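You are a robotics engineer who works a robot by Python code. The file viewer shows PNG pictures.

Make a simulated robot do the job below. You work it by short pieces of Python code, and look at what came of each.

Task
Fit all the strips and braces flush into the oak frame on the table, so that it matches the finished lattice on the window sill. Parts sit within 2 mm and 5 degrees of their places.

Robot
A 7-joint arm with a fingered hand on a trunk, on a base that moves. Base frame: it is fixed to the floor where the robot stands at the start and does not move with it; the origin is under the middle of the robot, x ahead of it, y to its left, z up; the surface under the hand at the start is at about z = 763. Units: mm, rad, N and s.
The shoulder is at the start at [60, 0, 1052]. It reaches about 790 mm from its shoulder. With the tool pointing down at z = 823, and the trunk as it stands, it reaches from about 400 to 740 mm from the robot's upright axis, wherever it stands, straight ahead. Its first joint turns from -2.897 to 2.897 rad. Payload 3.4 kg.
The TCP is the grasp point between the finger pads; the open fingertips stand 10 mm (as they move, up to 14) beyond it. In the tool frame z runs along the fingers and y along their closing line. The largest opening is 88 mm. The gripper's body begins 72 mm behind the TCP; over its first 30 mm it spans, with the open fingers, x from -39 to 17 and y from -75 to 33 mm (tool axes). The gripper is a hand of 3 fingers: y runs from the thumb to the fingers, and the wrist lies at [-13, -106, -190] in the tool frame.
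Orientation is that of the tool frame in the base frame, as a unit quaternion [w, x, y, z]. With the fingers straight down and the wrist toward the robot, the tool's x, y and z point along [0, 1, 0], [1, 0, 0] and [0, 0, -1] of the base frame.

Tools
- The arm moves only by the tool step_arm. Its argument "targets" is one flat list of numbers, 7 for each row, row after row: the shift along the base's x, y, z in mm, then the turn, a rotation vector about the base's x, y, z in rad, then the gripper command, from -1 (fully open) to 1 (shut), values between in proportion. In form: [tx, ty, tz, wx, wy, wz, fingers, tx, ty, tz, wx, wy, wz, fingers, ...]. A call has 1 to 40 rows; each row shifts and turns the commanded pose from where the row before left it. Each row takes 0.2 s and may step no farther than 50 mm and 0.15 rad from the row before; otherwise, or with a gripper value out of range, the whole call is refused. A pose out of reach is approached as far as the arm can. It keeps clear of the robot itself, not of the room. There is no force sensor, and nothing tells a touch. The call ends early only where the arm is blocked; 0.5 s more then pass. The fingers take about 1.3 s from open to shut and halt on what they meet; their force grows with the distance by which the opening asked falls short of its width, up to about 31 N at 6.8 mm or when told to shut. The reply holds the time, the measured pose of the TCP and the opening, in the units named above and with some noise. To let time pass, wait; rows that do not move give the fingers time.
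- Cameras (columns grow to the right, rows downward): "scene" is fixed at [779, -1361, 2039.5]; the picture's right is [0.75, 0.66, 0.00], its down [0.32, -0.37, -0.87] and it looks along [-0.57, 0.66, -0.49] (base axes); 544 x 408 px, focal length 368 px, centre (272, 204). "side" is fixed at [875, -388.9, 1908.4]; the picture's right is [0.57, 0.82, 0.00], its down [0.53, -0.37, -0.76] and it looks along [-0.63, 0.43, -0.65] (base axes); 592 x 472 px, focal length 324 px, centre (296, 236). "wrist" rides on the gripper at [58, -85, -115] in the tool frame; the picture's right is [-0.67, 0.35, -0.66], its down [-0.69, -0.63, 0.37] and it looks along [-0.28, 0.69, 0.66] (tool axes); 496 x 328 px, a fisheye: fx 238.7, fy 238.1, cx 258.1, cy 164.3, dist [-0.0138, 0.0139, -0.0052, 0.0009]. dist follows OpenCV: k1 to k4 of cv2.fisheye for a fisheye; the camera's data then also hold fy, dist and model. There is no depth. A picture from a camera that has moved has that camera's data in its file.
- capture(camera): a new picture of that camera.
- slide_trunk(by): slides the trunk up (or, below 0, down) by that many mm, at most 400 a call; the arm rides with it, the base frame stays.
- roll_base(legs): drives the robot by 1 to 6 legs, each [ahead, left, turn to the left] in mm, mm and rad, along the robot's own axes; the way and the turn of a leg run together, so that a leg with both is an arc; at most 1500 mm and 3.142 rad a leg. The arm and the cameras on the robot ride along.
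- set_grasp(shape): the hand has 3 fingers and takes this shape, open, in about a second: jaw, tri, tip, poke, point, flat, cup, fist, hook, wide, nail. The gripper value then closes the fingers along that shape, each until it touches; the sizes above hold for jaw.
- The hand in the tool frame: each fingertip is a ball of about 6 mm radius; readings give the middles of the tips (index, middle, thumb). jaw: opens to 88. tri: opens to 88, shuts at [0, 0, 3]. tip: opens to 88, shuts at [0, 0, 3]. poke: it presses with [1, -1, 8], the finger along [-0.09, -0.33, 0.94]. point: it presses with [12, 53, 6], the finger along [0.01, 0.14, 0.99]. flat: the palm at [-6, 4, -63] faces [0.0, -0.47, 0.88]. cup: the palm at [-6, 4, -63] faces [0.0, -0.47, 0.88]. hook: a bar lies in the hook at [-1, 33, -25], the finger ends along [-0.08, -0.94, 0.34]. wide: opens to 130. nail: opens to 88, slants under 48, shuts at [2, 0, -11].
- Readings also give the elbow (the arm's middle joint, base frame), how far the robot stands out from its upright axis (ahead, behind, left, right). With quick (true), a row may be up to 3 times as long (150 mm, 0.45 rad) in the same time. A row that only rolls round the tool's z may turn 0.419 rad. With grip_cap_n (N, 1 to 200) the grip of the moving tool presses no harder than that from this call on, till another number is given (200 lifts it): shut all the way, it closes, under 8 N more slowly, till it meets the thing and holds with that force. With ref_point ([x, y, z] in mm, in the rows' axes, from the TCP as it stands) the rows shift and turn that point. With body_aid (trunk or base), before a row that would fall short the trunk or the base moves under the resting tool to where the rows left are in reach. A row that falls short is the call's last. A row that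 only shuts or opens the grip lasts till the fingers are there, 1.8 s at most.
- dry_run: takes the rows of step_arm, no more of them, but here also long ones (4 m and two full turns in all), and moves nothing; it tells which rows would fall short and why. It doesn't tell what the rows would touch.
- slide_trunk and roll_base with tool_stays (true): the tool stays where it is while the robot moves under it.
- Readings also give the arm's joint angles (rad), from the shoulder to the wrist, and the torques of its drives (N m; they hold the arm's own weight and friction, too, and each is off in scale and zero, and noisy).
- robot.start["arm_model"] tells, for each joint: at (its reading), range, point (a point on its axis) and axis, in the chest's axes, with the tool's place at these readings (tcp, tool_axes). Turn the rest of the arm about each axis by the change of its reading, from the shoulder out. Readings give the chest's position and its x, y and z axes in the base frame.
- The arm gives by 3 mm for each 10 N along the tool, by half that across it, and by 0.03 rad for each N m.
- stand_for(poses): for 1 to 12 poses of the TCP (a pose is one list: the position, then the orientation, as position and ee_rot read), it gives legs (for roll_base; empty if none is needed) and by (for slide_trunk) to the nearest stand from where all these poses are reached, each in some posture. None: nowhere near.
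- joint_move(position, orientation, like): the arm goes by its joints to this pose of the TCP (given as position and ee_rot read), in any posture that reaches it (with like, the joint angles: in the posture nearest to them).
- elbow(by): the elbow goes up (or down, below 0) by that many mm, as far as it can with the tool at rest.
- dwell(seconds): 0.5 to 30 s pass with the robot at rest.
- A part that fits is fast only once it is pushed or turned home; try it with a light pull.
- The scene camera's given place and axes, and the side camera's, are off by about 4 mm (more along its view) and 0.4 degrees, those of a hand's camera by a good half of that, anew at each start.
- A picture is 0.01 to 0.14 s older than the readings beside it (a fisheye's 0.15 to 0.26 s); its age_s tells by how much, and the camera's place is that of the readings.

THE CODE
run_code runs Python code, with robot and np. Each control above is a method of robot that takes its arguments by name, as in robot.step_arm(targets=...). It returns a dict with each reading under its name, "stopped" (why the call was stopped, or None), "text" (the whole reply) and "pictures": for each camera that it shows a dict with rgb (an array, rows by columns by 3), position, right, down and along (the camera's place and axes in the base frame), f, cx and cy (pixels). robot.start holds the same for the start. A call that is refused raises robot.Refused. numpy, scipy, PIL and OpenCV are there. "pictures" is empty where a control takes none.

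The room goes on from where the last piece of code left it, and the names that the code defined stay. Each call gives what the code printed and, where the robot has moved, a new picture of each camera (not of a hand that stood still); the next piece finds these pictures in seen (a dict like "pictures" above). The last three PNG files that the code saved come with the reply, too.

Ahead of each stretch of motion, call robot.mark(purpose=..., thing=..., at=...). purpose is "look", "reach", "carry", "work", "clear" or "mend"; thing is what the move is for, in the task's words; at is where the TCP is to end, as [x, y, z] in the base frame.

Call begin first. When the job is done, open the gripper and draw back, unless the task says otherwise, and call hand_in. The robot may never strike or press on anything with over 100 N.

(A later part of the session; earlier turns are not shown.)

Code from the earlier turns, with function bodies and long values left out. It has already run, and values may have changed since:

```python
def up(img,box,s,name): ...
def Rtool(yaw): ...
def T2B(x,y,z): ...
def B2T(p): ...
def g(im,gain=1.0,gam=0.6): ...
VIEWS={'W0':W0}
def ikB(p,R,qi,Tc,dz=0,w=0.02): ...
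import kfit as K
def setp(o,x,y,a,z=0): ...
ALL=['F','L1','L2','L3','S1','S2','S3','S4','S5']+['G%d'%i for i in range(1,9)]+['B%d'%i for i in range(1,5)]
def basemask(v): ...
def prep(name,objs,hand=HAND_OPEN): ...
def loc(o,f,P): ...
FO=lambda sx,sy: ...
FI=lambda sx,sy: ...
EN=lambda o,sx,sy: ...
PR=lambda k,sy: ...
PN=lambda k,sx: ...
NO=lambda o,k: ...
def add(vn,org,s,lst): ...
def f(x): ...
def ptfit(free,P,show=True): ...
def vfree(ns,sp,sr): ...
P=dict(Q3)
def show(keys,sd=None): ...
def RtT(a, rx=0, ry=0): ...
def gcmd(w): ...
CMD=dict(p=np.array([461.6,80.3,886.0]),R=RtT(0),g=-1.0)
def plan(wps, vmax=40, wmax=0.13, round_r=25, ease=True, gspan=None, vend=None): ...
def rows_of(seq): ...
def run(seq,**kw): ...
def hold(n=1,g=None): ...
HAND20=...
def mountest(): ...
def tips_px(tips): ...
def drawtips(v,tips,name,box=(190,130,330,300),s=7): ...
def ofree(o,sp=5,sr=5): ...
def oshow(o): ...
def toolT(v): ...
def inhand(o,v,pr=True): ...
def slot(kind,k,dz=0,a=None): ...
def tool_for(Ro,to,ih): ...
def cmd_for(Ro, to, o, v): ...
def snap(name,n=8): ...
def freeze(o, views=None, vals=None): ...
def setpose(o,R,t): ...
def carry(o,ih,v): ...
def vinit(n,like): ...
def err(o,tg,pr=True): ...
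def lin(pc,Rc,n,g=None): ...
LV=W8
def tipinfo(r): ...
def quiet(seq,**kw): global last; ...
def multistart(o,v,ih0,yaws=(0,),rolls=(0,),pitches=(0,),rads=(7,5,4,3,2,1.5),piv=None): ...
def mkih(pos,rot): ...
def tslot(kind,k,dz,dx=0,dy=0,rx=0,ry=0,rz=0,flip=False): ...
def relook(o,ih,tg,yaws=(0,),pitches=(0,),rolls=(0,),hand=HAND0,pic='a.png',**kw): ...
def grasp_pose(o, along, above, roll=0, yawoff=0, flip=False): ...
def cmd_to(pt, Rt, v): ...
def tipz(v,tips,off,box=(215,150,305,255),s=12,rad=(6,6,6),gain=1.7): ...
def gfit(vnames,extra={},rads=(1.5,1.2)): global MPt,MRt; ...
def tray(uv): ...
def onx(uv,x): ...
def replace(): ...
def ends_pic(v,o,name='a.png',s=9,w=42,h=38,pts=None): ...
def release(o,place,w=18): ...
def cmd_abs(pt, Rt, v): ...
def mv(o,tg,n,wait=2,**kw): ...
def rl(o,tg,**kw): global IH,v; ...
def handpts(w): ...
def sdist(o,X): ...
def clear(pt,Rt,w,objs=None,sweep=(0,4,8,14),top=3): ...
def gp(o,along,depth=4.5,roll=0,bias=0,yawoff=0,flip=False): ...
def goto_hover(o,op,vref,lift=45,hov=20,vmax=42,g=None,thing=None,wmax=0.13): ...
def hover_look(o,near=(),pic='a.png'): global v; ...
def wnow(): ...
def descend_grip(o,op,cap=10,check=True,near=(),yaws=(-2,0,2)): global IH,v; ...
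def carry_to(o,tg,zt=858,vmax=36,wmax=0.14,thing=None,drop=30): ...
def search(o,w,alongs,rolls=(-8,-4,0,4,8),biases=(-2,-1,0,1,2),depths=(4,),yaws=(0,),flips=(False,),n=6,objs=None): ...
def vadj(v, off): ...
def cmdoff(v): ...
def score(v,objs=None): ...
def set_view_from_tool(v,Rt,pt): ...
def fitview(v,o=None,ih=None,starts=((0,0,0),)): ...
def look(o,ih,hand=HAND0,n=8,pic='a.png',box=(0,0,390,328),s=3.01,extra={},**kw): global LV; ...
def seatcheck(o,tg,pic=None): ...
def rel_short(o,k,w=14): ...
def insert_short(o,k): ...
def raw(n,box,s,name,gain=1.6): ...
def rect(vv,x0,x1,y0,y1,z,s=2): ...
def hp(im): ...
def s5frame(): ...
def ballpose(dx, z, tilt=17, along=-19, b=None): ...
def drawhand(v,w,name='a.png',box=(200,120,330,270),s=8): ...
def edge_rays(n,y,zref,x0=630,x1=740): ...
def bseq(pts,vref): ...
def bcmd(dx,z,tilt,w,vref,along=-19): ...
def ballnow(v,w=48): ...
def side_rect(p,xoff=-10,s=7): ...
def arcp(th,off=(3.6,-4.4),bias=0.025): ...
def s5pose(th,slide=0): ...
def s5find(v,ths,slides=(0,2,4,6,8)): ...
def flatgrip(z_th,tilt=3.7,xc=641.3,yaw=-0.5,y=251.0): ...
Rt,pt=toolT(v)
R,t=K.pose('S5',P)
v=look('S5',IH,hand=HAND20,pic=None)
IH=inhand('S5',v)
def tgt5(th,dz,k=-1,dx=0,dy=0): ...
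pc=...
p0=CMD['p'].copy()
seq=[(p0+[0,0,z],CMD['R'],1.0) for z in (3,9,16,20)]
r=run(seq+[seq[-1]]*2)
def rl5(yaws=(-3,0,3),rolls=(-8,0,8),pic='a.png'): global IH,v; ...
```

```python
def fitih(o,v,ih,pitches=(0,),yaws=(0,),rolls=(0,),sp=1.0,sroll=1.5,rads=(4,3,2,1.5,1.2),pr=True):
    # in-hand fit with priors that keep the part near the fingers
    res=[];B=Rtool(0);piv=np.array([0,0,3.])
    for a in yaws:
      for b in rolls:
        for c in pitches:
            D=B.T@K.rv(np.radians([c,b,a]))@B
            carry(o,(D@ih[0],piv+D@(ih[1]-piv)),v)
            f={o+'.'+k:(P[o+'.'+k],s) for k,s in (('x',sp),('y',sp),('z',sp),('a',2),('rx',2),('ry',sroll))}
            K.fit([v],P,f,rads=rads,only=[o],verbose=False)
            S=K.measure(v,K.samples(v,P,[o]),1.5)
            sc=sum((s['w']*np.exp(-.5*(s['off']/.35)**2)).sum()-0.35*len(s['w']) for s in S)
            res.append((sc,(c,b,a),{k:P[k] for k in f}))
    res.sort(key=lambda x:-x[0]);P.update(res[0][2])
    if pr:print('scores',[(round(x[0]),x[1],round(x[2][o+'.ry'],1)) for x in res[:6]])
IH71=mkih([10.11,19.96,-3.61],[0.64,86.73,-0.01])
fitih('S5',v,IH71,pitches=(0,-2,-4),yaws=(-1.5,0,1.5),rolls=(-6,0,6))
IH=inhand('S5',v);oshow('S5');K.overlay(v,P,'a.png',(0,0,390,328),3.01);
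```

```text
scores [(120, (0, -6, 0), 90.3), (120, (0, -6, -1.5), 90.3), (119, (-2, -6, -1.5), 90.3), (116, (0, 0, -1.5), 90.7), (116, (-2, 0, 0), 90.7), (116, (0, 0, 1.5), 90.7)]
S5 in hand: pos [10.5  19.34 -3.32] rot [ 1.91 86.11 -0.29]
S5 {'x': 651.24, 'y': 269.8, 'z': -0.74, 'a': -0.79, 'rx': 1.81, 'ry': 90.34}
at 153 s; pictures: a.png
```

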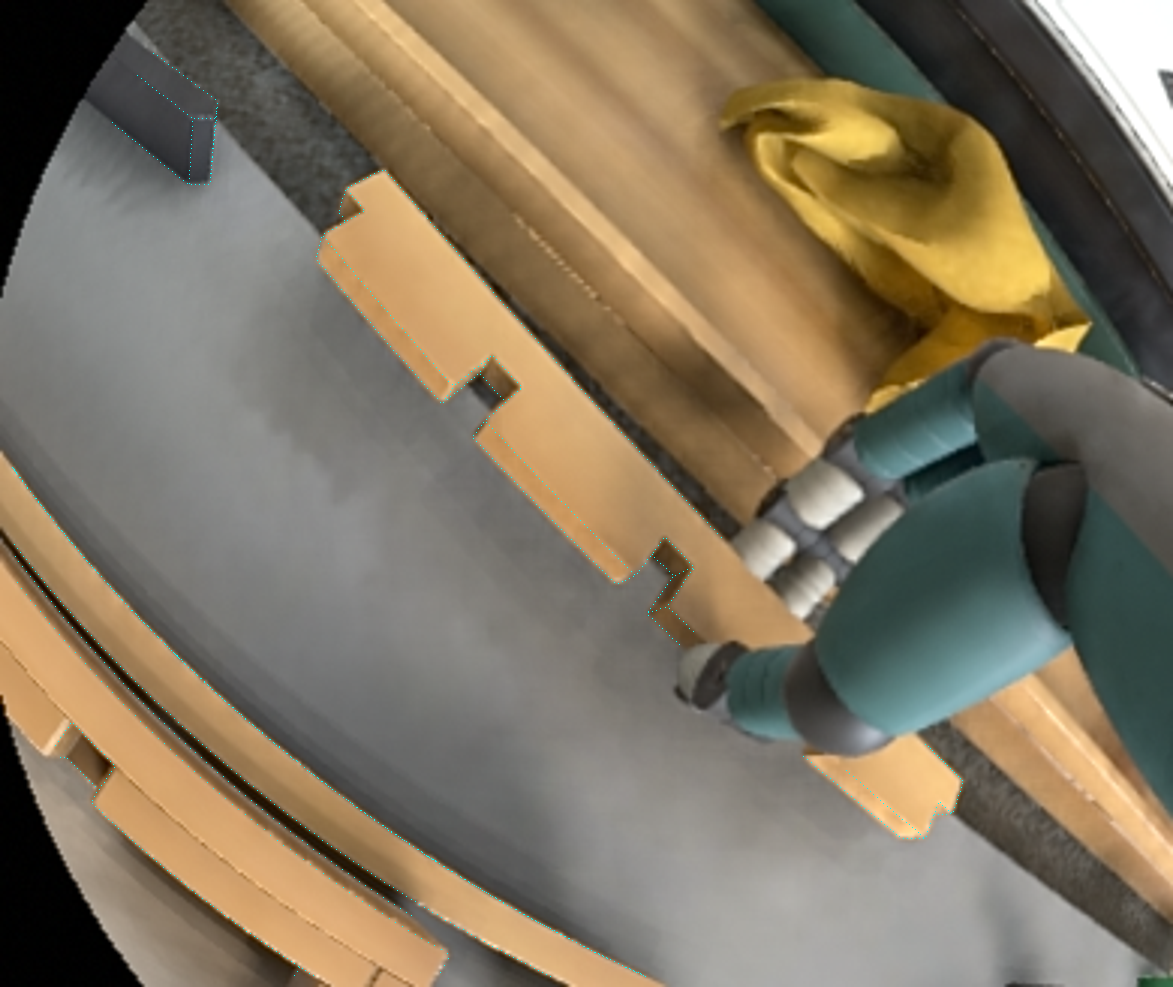

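```python
carry_to('S5',tgt5(35,17),zt=852,vmax=30,wmax=0.12,thing='short strip that tipped over',drop=17)
def rl5(tg=None,pic='a.png',pitches=(0,-2,2),yaws=(-2,0,2),rolls=(-6,0,6),**kw):
    global v,IH
    v=look('S5',IH,hand=HAND20,pic=None)
    fitih('S5',v,IH,pitches=pitches,yaws=yaws,rolls=rolls,**kw)
    IH=inhand('S5',v);e5()
    if pic:K.overlay(v,P,pic,(0,0,390,328),3.01)
def e5(k=-1):
    Rs,ts=slot('S',k);R,t=K.pose('S5',P);Rr=Rs.T@R;th=np.degrees(np.arctan2(Rr[2,2],Rr[0,2]));a=np.radians(th);w=P['wn']
    print('theta %.1f  ideal corner x %.2f z %.2f'%(th,w/2-w*np.cos(a)**2,-w*np.cos(a)*np.sin(a)))
    for y in (-P['LSb']/2,0,P['LSb']/2):
        print('  y',round(y),'floor corner',np.round(Rs.T@(t+R@[P['t']/2,y,-P['ds']]-ts)-[0,y,0],2),'bottom corner',np.round(Rs.T@(t+R@[P['t']/2,y,-P['h']]-ts)-[0,y,0],2))
    return th
rl5()
```

```text
t 157.3 T [459.6 369.9 831.9] rot deg [ 31.22 -17.25  89.26] w 18.2 stopped None
  q [-0.646, 0.621, -0.449, 1.738, 1.452, 1.538, -2.36] tau [0.5, -9.77, -0.93, -3.68, 0.48, 0.61, 0.07] chest [-71.4, 202.0, 920.3]
  read-cmd [-0.4 -0.   0. ] [ 0.15  0.42 -0.11] rows 22
t 157.3 w 18.2 [[4.6, 12.9, 3.1], [-9.1, 13.2, 3.1], [0.5, -17.0, 1.9]] yaw 1.3 sep 30.0 thumb along 3.4
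W73 view scores [900, 897, 895] cmd-true [1.  1.5 1.4] [-0.1 -0.3  0.2]
scores [(170, (2, -6, 2), 55.1), (169, (-2, -6, 0), 55.1), (169, (-2, -6, 2), 55.1), (169, (0, -6, 2), 55.1), (168, (2, 0, 2), 55.2), (167, (0, 0, 2), 55.2)]
S5 in hand: pos [10.25 19.35 -4.94] rot [-0.2  87.17 -3.31]
theta 34.9  ideal corner x -1.55 z -4.18
  y -95 floor corner [-7.4   1.   17.97] bottom corner [-16.52   1.13  11.62]
  y 0 floor corner [-3.26  0.83 13.94] bottom corner [-12.38   0.95   7.59]
  y 95 floor corner [0.88 0.65 9.91] bottom corner [-8.24  0.78  3.56]
at 157 s; pictures: scene, wrist, side, a.png
```

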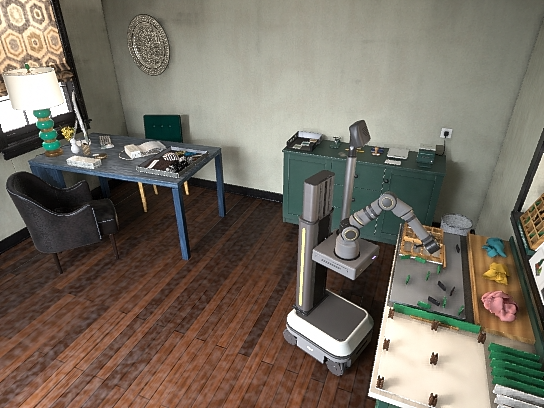

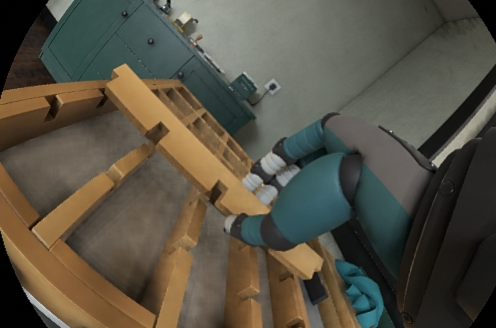

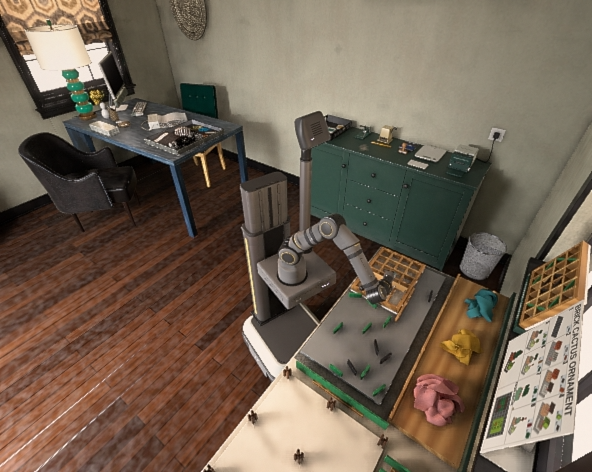

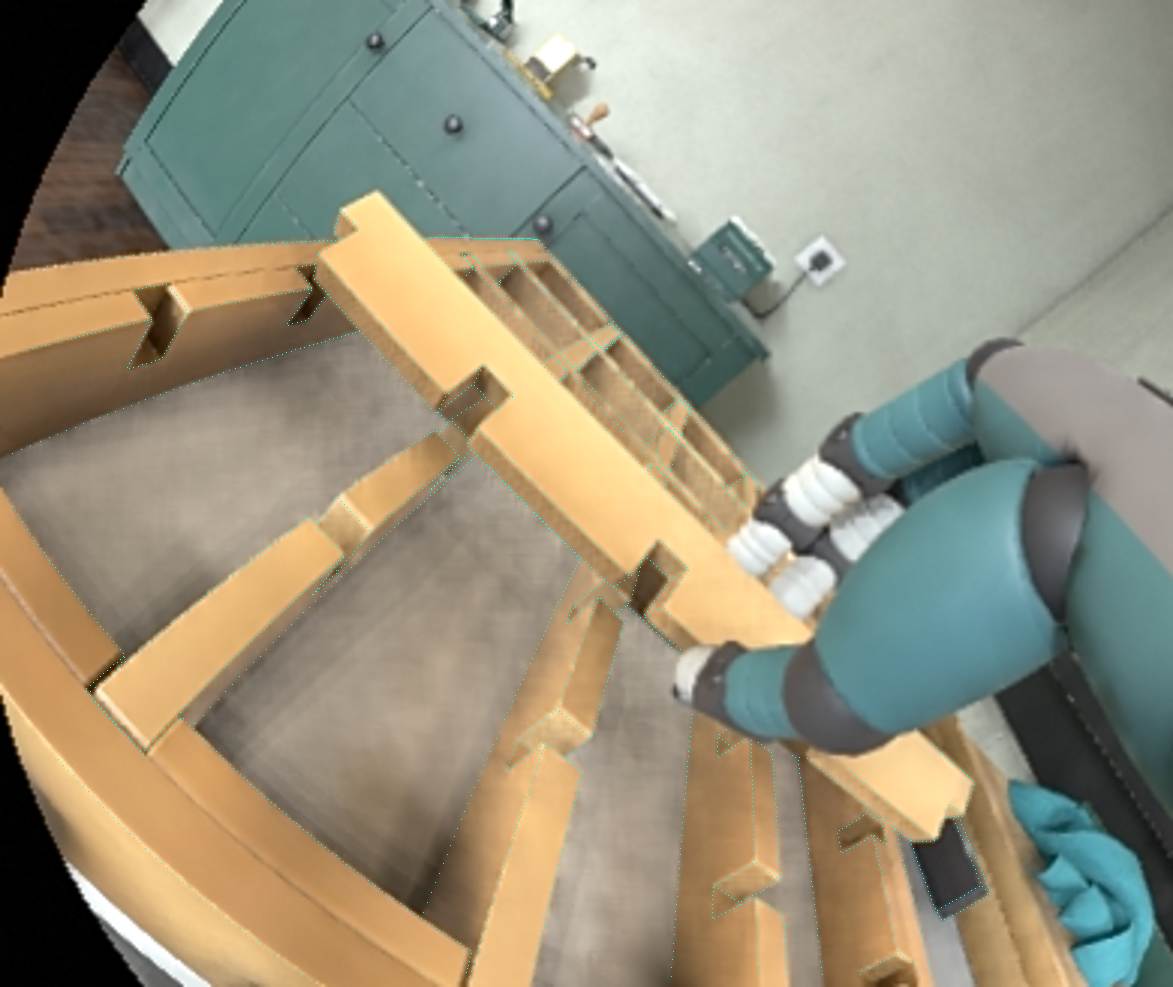

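```python
r=mv('S5',tgt5(36,12.0),2,grip_cap_n=9);tipinfo(r);rl5()
```

```text
t 158.2 T [459.8 371.6 823. ] rot deg [ 33.76 -15.21  90.9 ] w 17.4 stopped None
  q [-0.623, 0.686, -0.428, 1.669, 1.442, 1.59, -2.334] tau [1.22, -9.73, -0.36, -4.21, 0.63, 0.69, 0.04] chest [-71.4, 202.1, 920.3]
  read-cmd [-1.4 -0.9 -1.8] [ 0.02  0.05 -0.15] rows 4
t 158.2 w 17.4 [[4.6, 12.9, 3.1], [-10.3, 12.6, 2.8], [0.2, -17.2, 1.9]] yaw -1.2 sep 30.0 thumb along 2.4
W74 view scores [809, 807, 807] cmd-true [1.1 2.  0.1] [0.4 0.2 0.4]
scores [(178, (0, -6, 2), 54.6), (178, (2, -6, 2), 54.6), (178, (0, -6, 0), 54.6), (178, (-2, -6, 2), 54.6), (178, (-2, -6, 0), 54.6), (177, (-2, -6, -2), 54.6)]
S5 in hand: pos [ 9.39 19.36 -4.63] rot [-0.91 87.33 -1.4 ]
theta 35.4  ideal corner x -1.46 z -4.21
  y -95 floor corner [-0.06 -0.19 10.01] bottom corner [-9.11 -0.54  3.57]
  y 0 floor corner [-2.76 -0.24  8.66] bottom corner [-11.82  -0.58   2.22]
  y 95 floor corner [-5.47 -0.28  7.31] bottom corner [-14.52  -0.63   0.87]
at 158 s; pictures: scene, wrist, side, a.png
```

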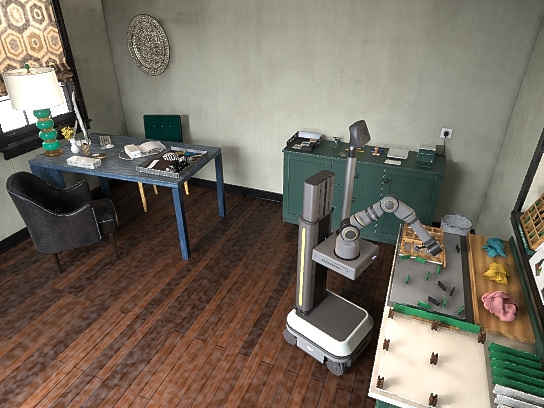

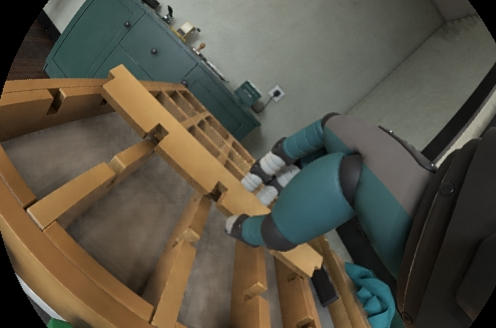

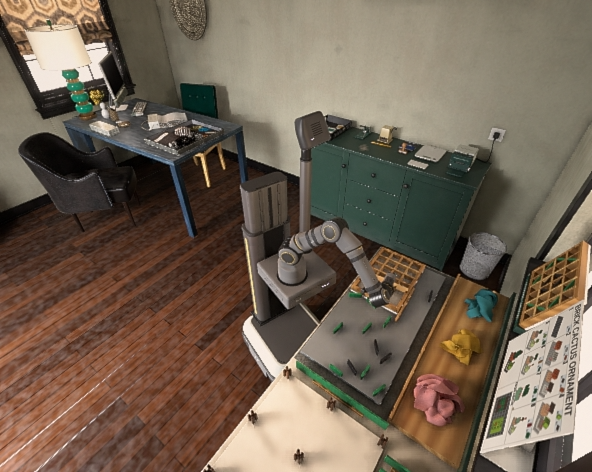

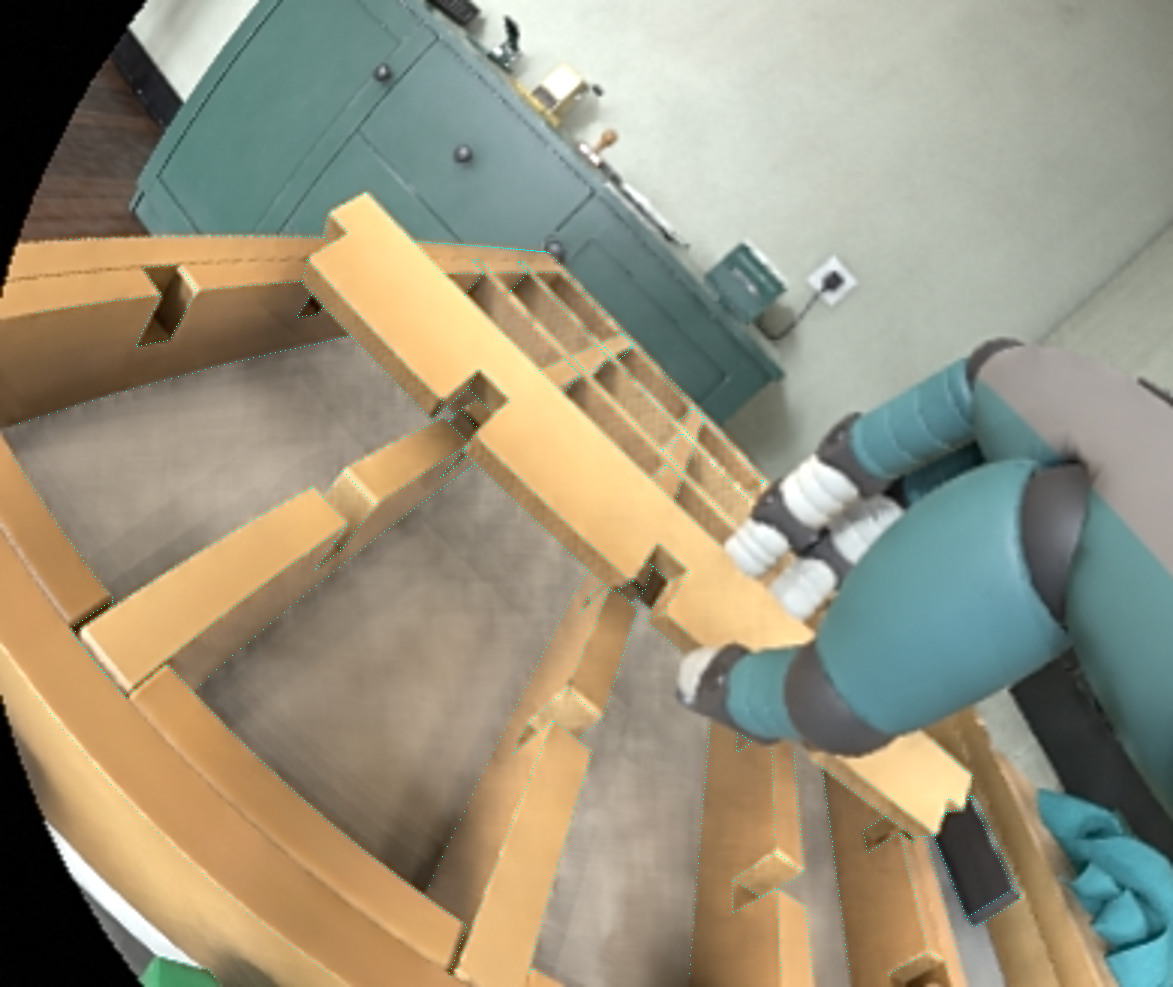

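```python
pc1,Rc1=cmd_for(*tgt5(36,11.5),'S5',LV); pc2,Rc2=cmd_for(*tgt5(36,4.5),'S5',LV)
seq=lin(pc1,Rc1,1)+[(pc1+(pc2-pc1)*s,Rc2,1.0) for s in (0.2,0.6,1.0)]
r=run(seq+[seq[-1]]*2);tipinfo(r);rl5()
```

```text
t 159.5 T [460.8 372.4 814.4] rot deg [ 34.63 -15.08  89.15] w 17.2 stopped None
  q [-0.616, 0.702, -0.415, 1.686, 1.468, 1.576, -2.342] tau [1.2, -9.84, -1.12, -3.79, 0.66, 0.33, 0.04] chest [-71.6, 202.0, 920.3]
  read-cmd [-0.2 -0.8 -1.7] [0.18 0.14 0.06] rows 6
t 159.5 w 17.2 [[4.6, 12.9, 3.1], [-10.3, 12.6, 2.8], [0.0, -16.5, 1.0]] yaw -1.2 sep 29.3 thumb along 2.3
W75 view scores [809, 809, 809] cmd-true [0.7 0.7 0.7] [-0.1 -0.2  0.1]
scores [(151, (0, -6, 2), 53.8), (151, (0, -6, -2), 53.8), (151, (-2, -6, 0), 53.8), (151, (2, -6, 2), 53.8), (150, (0, -6, 0), 53.8), (150, (2, -6, 0), 53.8)]
S5 in hand: pos [ 9.36 19.64 -4.96] rot [-1.5  87.58 -1.73]
theta 36.2  ideal corner x -1.35 z -4.25
  y -95 floor corner [ 0.29 -0.09 -0.17] bottom corner [-8.68 -0.14 -6.73]
  y 0 floor corner [-0.02 -0.1  -0.46] bottom corner [-8.99 -0.15 -7.02]
  y 95 floor corner [-0.33 -0.1  -0.75] bottom corner [-9.31 -0.15 -7.31]
at 160 s; pictures: scene, wrist, side, a.png
```

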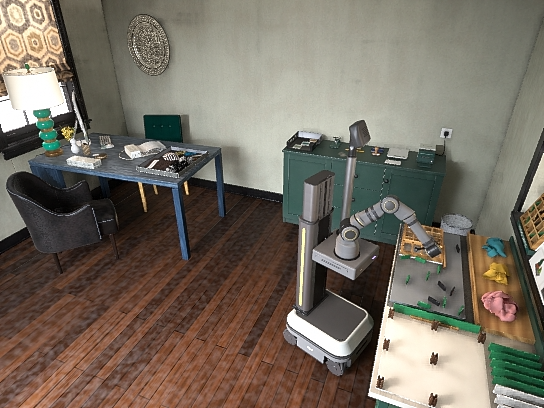

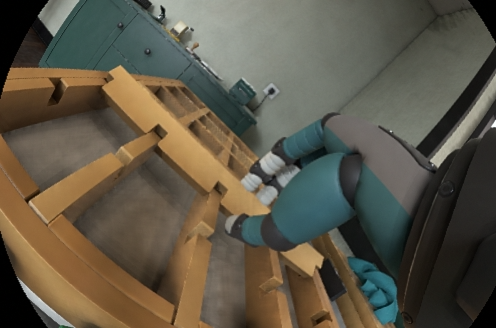

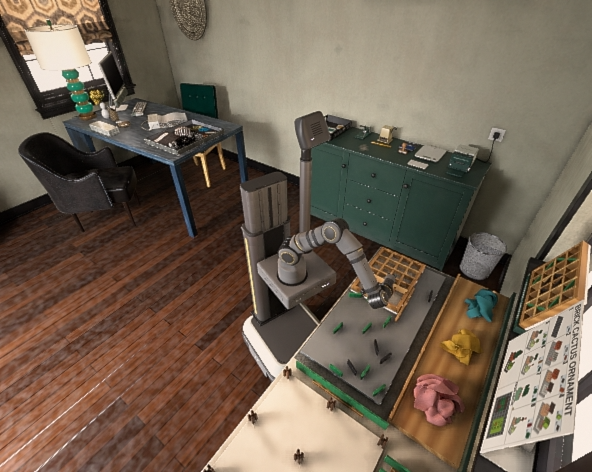

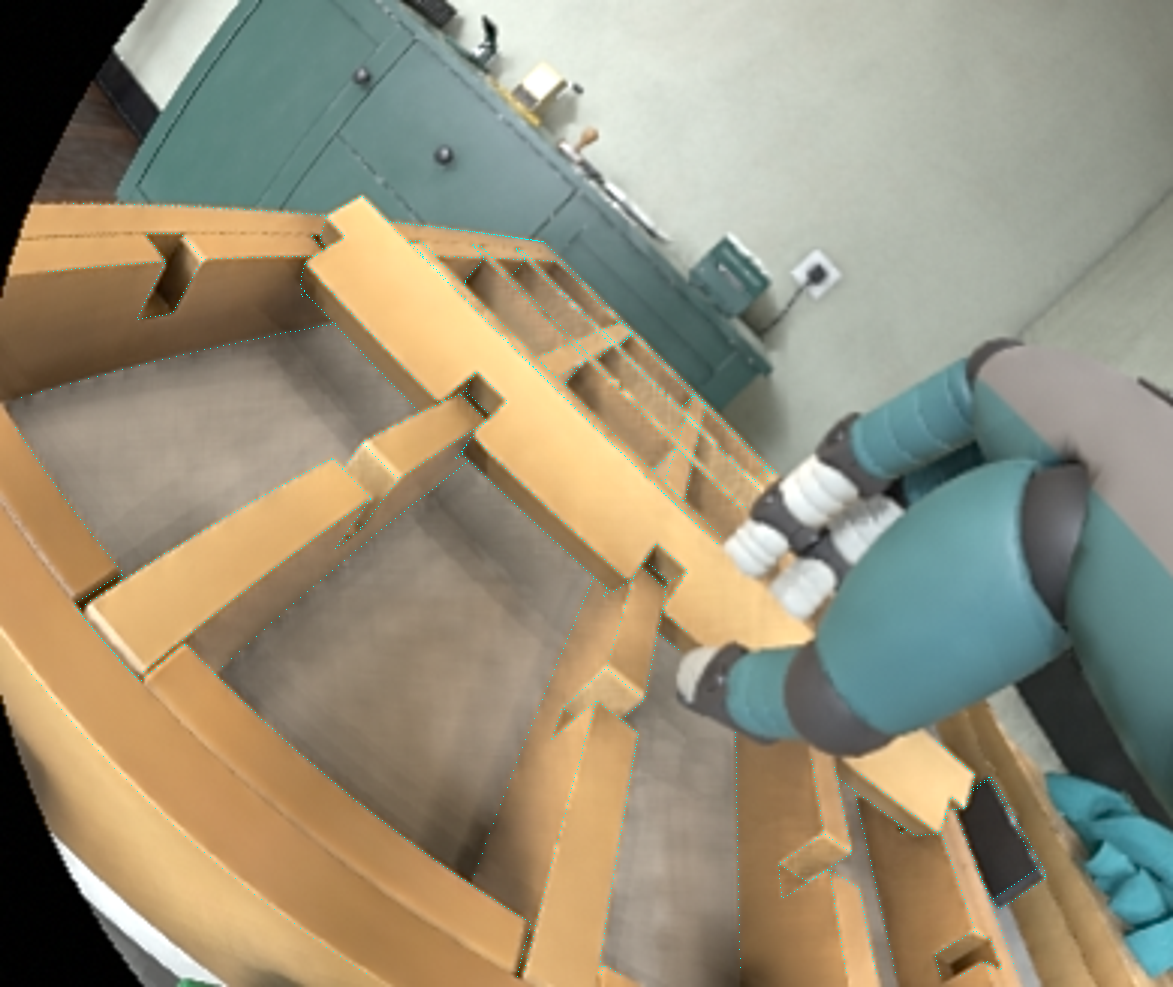

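```python
r=mv('S5',tgt5(37,-0.6),3,wait=1);rl5(pic=None)
print(toolT(v)[1])
```

```text
t 160.5 T [458.8 372.2 810.4] rot deg [ 35.02 -15.2   88.53] w 17.2 stopped None
  q [-0.607, 0.712, -0.412, 1.689, 1.477, 1.578, -2.354] tau [1.71, -8.58, -1.06, -3.35, 0.32, -0.02, -0.01] chest [-71.7, 202.0, 920.4]
  read-cmd [-2.2  0.4 -1.1] [-0.24  0.18 -0.26] rows 4
W76 view scores [879, 879, 873] cmd-true [0.5 0.6 0.1] [ 0.4 -0.2  0.3]
scores [(150, (-2, -6, 0), 53.6), (150, (2, -6, 2), 53.6), (150, (0, -6, 2), 53.6), (150, (2, -6, 0), 53.6), (150, (0, -6, 0), 53.6), (150, (-2, -6, -2), 53.6)]
S5 in hand: pos [ 9.41 19.69 -4.93] rot [-1.75 87.73 -1.76]
theta 36.4  ideal corner x -1.31 z -4.26
  y -95 floor corner [-1.52 -0.23 -3.81] bottom corner [-10.47  -0.23 -10.42]
  y 0 floor corner [-1.17 -0.23 -4.23] bottom corner [-10.11  -0.23 -10.83]
  y 95 floor corner [-0.81 -0.24 -4.64] bottom corner [ -9.76  -0.23 -11.25]
[460.505 371.246 811.407]
at 161 s; pictures: scene, wrist, side
```

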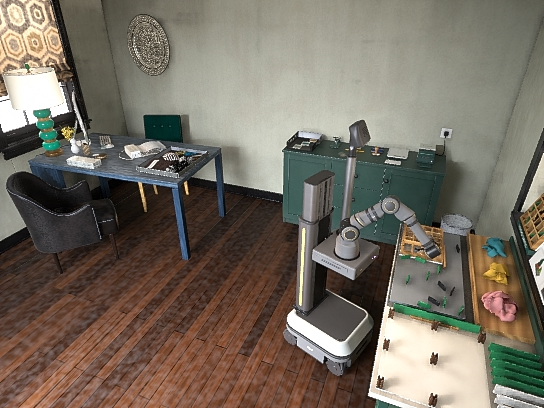

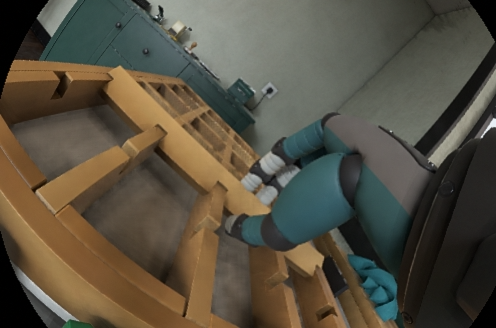

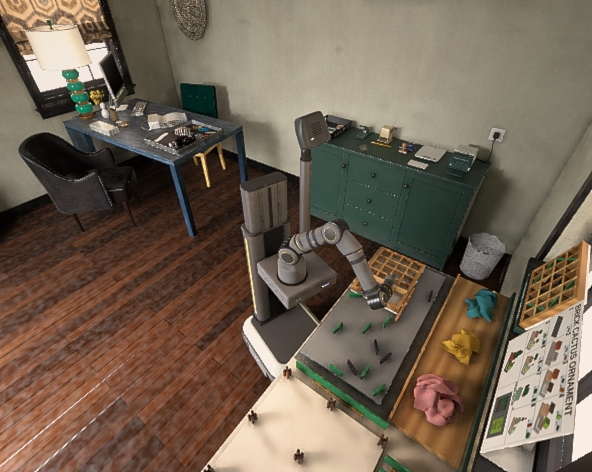

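```python
r=quiet(hold(1,gcmd(31))+hold(2,gcmd(31)))
freeze('S5',[q for q in VIEWS.values() if 'S5' in q.get('objs',[])])
def find5(ths=(36,42,48,54,60,70,90),pic='a.png'):
    global v
    ALL.remove('S5');v=look(None,None,hand=HAND20,pic=None);ALL.append('S5');v['objs'].append('S5');res=[];o='S5'
    cands=[tgt5(th,-0.4) for th in ths if th<64]+[tslot('S',-1,dz,ry=90-th,dx=(dz-6)*np.tan(np.radians(90-th))*1+10*np.sin(np.radians(90-th))*0) for th in ths if th>=64 for dz in (0,4,8)]
    for i,c in enumerate(cands):
        setpose(o,*c);f={o+'.'+k:(P[o+'.'+k],s) for k,s in (('x',.4),('y',1.5),('z',1.5),('a',.3),('rx',.7),('ry',4))}
        K.fit([v],P,f,rads=(3,2,1.5,1.2),only=[o],verbose=False);S=K.measure(v,K.samples(v,P,[o]),1.5)
        res.append((sum((s['w']*np.exp(-.5*(s['off']/.35)**2)).sum()-0.35*len(s['w']) for s in S),i,{k:P[k] for k in f}))
    res.sort(key=lambda x:-x[0]);P.update(res[0][2]);print([(round(x[0]),x[1],round(90-x[2]['S5.ry'],1)) for x in res]);e5()
    if pic:K.overlay(v,P,pic,(0,0,390,328),3.01)
find5()
```

```text
t 162.1 w 30.1 [[4.7, 21.6, 3.0], [-10.1, 22.1, 3.6], [-0.1, -22.2, 2.0]] yaw 1.9 sep 43.9 thumb along 4.1
W77 view scores [858, 853, 851] cmd-true [-0.1  0.7  1.7] [ 0.3 -0.2  0.4]
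[(141, 4, 46.8), (141, 3, 46.7), (141, 2, 46.7), (140, 1, 46.6), (139, 0, 46.6), (91, 7, 65.4), (74, 10, 74.7), (-45, 5, 65.1), (-76, 8, 93.3), (-87, 9, 86.4), (-89, 6, 72.3)]
theta 46.8  ideal corner x 0.27 z -4.45
  y -95 floor corner [ 0.26 -0.05 -4.56] bottom corner [ -7.35  -0.04 -12.66]
  y 0 floor corner [ 0.57 -0.05 -4.76] bottom corner [ -7.05  -0.04 -12.86]
  y 95 floor corner [ 0.88 -0.05 -4.97] bottom corner [ -6.74  -0.04 -13.07]
at 162 s; pictures: scene, wrist, side, a.png
```

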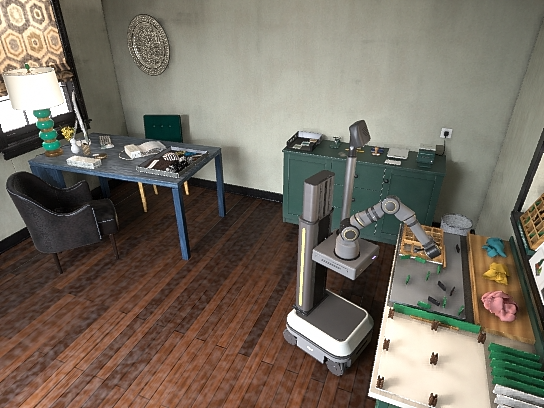

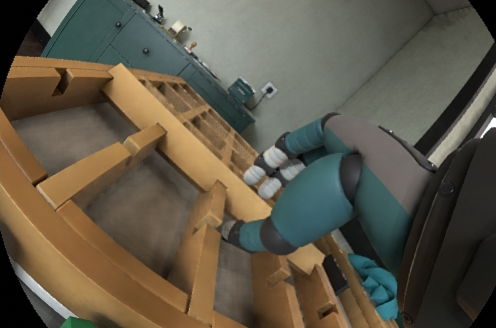

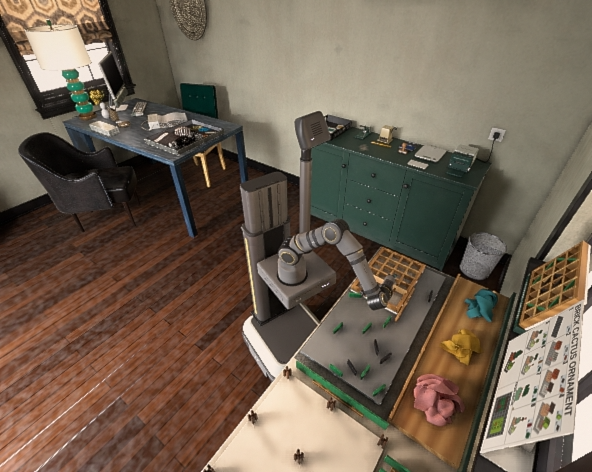

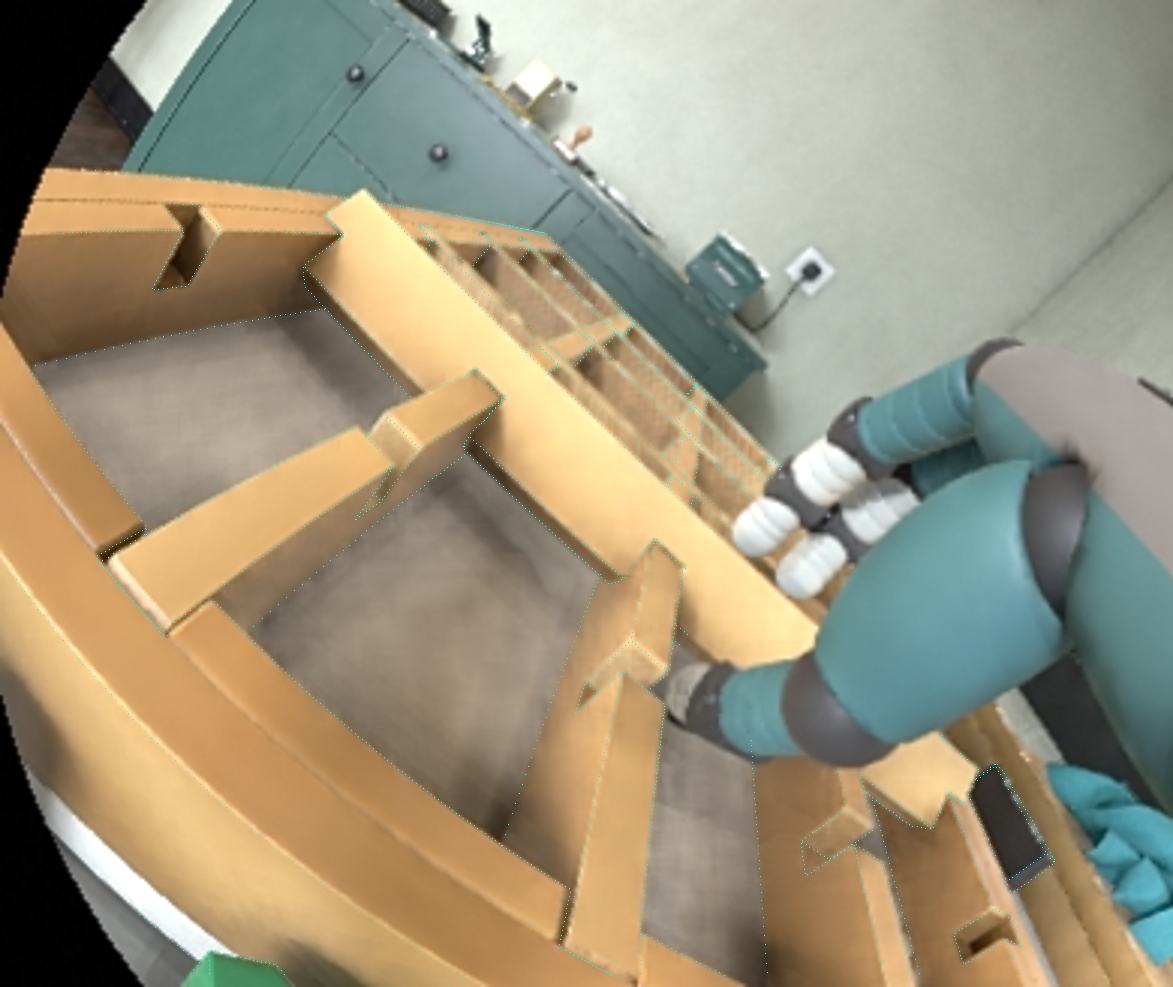

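```python
Rs,ts=slot('S',-1)
def slotcmd(u,w,vref,tilt=0,y=-21,wd=32):
    R=Rs@K.rv([0,np.radians(tilt),0])@Rtool(0);p=ts+Rs@[u,y,w]-R@[0,wd/2+6,3.2];pc,Rc=cmd_to(p,R,vref);return (pc,Rc,CMD['g'])
def slotnow(v,wd=32):
    Rt,pt=toolT(v);print('ball',np.round(Rs.T@(pt+Rt@[0,wd/2+6,3.2]-ts),2),'thumb',np.round(Rs.T@(pt+Rt@[0,-wd/2-6,2]-ts),2))
slotnow(v)
V64=VIEWS['W64']
q=slotcmd(15.5,-1.5,V64);q=(q[0]+[0,0,.7],q[1],q[2])
seq=plan([(q[0],q[1],None)],vmax=20,wmax=0.12)
for s in seq: print(np.round(Rs.T@(s[0]+s[1]@[0,22,3.2]-ts),1),np.round(Rs.T@(s[0]+s[1]@[0,-22,2]-ts),1))
robot.mark(purpose='mend',thing='short strip that tipped over',at=[float(x) for x in T2B(*q[0])])
r=run(seq+[seq[-1]]*2);tipinfo(r);last=r
find5();slotnow(v)
```

```text
ball [ 14.49 -20.5   11.47] thumb [-22.58 -20.49 -12.26]
[ 15.5 -20.3  12.5] [-22.3 -20.7 -10.1]
[ 15.9 -20.4  10.8] [-23.3 -20.8  -9.1]
[ 16.5 -20.6   8.2] [-24.7 -21.   -7.5]
[ 16.8 -20.7   5.6] [-25.8 -21.1  -5.7]
[ 16.8 -20.9   2.9] [-26.7 -21.2  -3.8]
[ 16.6 -21.    0.6] [-27.3 -21.4  -2.2]
[ 16.4 -21.2  -1. ] [-27.6 -21.4  -1.1]
[ 16.3 -21.2  -1.7] [-27.7 -21.4  -0.5]
t 164.5 T [461.2 370.4 808.6] rot deg [-0.3  -0.41 91.  ] w 30.1 stopped None
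  q [-0.965, 0.548, -0.611, 1.665, 1.052, 1.204, -1.986] tau [0.48, -9.57, -1.06, -3.68, 0.39, 0.3, 0.09] chest [-71.5, 202.1, 920.8]
  read-cmd [-0.5 -0.5 -0.9] [-0.03 -0.25 -0.22] rows 10
t 164.5 w 30.1 [[4.7, 21.6, 3.0], [-10.1, 22.1, 3.6], [-0.1, -22.2, 2.0]] yaw 1.9 sep 43.9 thumb along 4.1
W78 view scores [1567, 1567, 1566] cmd-true [-0.2  1.4  0.6] [0.  0.2 0.2]
[(124, 2, 43.0), (124, 3, 43.0), (124, 1, 42.9), (123, 0, 42.9), (48, 7, 67.2), (37, 4, 44.7), (-10, 8, 93.2), (-12, 10, 94.5), (-13, 9, 80.3), (-53, 6, 68.1), (-68, 5, 73.6)]
theta 43.0  ideal corner x -0.32 z -4.45
  y -95 floor corner [-0.28 -0.05 -4.54] bottom corner [ -8.42  -0.06 -12.12]
  y 0 floor corner [-0.16 -0.05 -4.77] bottom corner [ -8.29  -0.06 -12.34]
  y 95 floor corner [-0.04 -0.05 -4.99] bottom corner [ -8.17  -0.06 -12.57]
ball [ 14.92 -21.44  -2.37] thumb [-29.08 -21.52  -1.11]
at 164 s; pictures: scene, wrist, side, a.png
```

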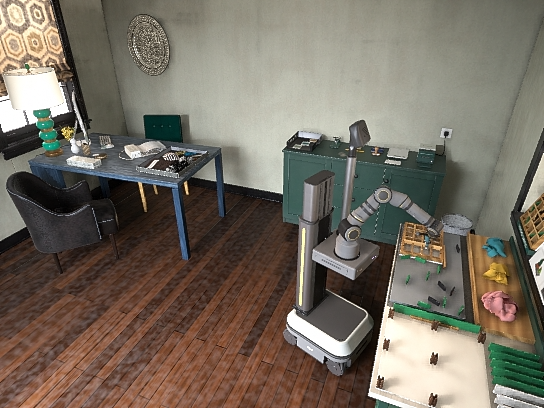

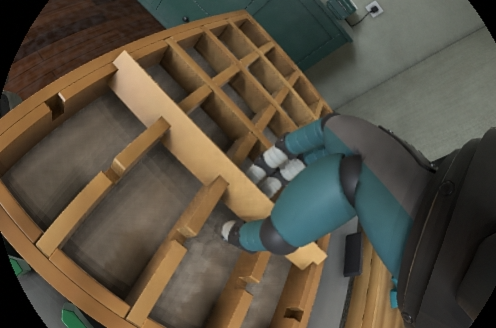

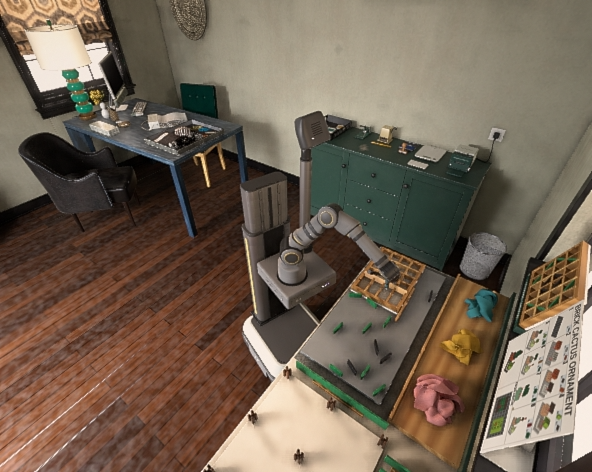

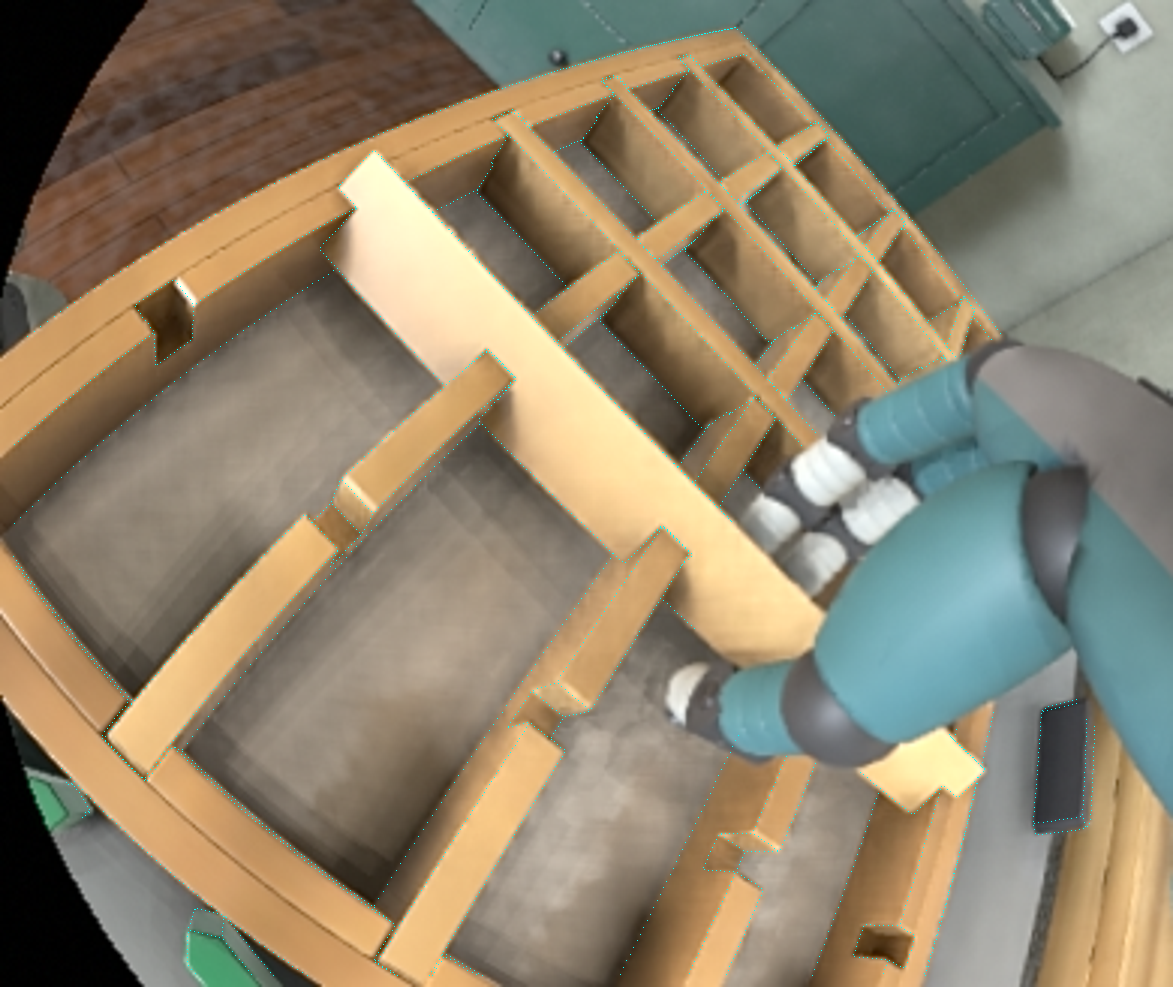

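```python
V78=v
seq=[slotcmd(u,w,V78) for u,w in [(13,-2.4),(11.6,-2.2),(11.3,-0.5),(11.4,1.3),(11.2,2.8),(10.5,3.0),(9.9,2.5)]]
r=run(seq+[seq[-1]]*3);tipinfo(r);last=r
freeze('S5',[q for q in VIEWS.values() if 'S5' in q.get('objs',[])])
find5();slotnow(v);err('S5',slot('S',-1))
```

```text
t 166.5 T [460.7 366.5 813. ] rot deg [ 0.36  0.06 91.11] w 30.2 stopped None
  q [-0.953, 0.543, -0.613, 1.66, 1.042, 1.227, -1.977] tau [0.88, -9.28, -1.23, -4.02, 0.39, 0.29, 0.08] chest [-71.5, 202.2, 920.8]
  read-cmd [-0.7  0.6 -1.4] [ 0.22 -0.04  0.01] rows 10
t 166.5 w 30.2 [[4.7, 21.6, 3.0], [-10.1, 22.1, 3.6], [-0.1, -22.2, 2.0]] yaw 1.9 sep 43.9 thumb along 4.1
W79 view scores [1660, 1659, 1659] cmd-true [0.8 0.5 0.9] [-0.   0.   0.1]
[(127, 7, 62.8), (127, 4, 62.6), (127, 3, 62.6), (126, 1, 62.5), (126, 2, 62.5), (50, 9, 84.7), (-3, 0, 30.3), (-8, 10, 91.9), (-12, 8, 97.4), (-57, 6, 66.4), (-71, 5, 72.7)]
theta 62.8  ideal corner x 2.59 z -3.63
  y -95 floor corner [ 1.76 -0.06 -2.97] bottom corner [ -3.33  -0.08 -12.86]
  y 0 floor corner [ 1.97 -0.06 -3.21] bottom corner [ -3.11  -0.08 -13.1 ]
  y 95 floor corner [ 2.19 -0.06 -3.45] bottom corner [ -2.9   -0.08 -13.34]
ball [ 10.81 -19.99   2.27] thumb [-33.19 -20.09   3.4 ]
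S5 err [ 3.19 -0.04  7.83] rot [-0.11 27.21 -0.16] bottom ends + [-6.41 -0.06  9.95] - [-6.87 -0.06 10.47]
at 167 s; pictures: scene, wrist, side, a.png
```

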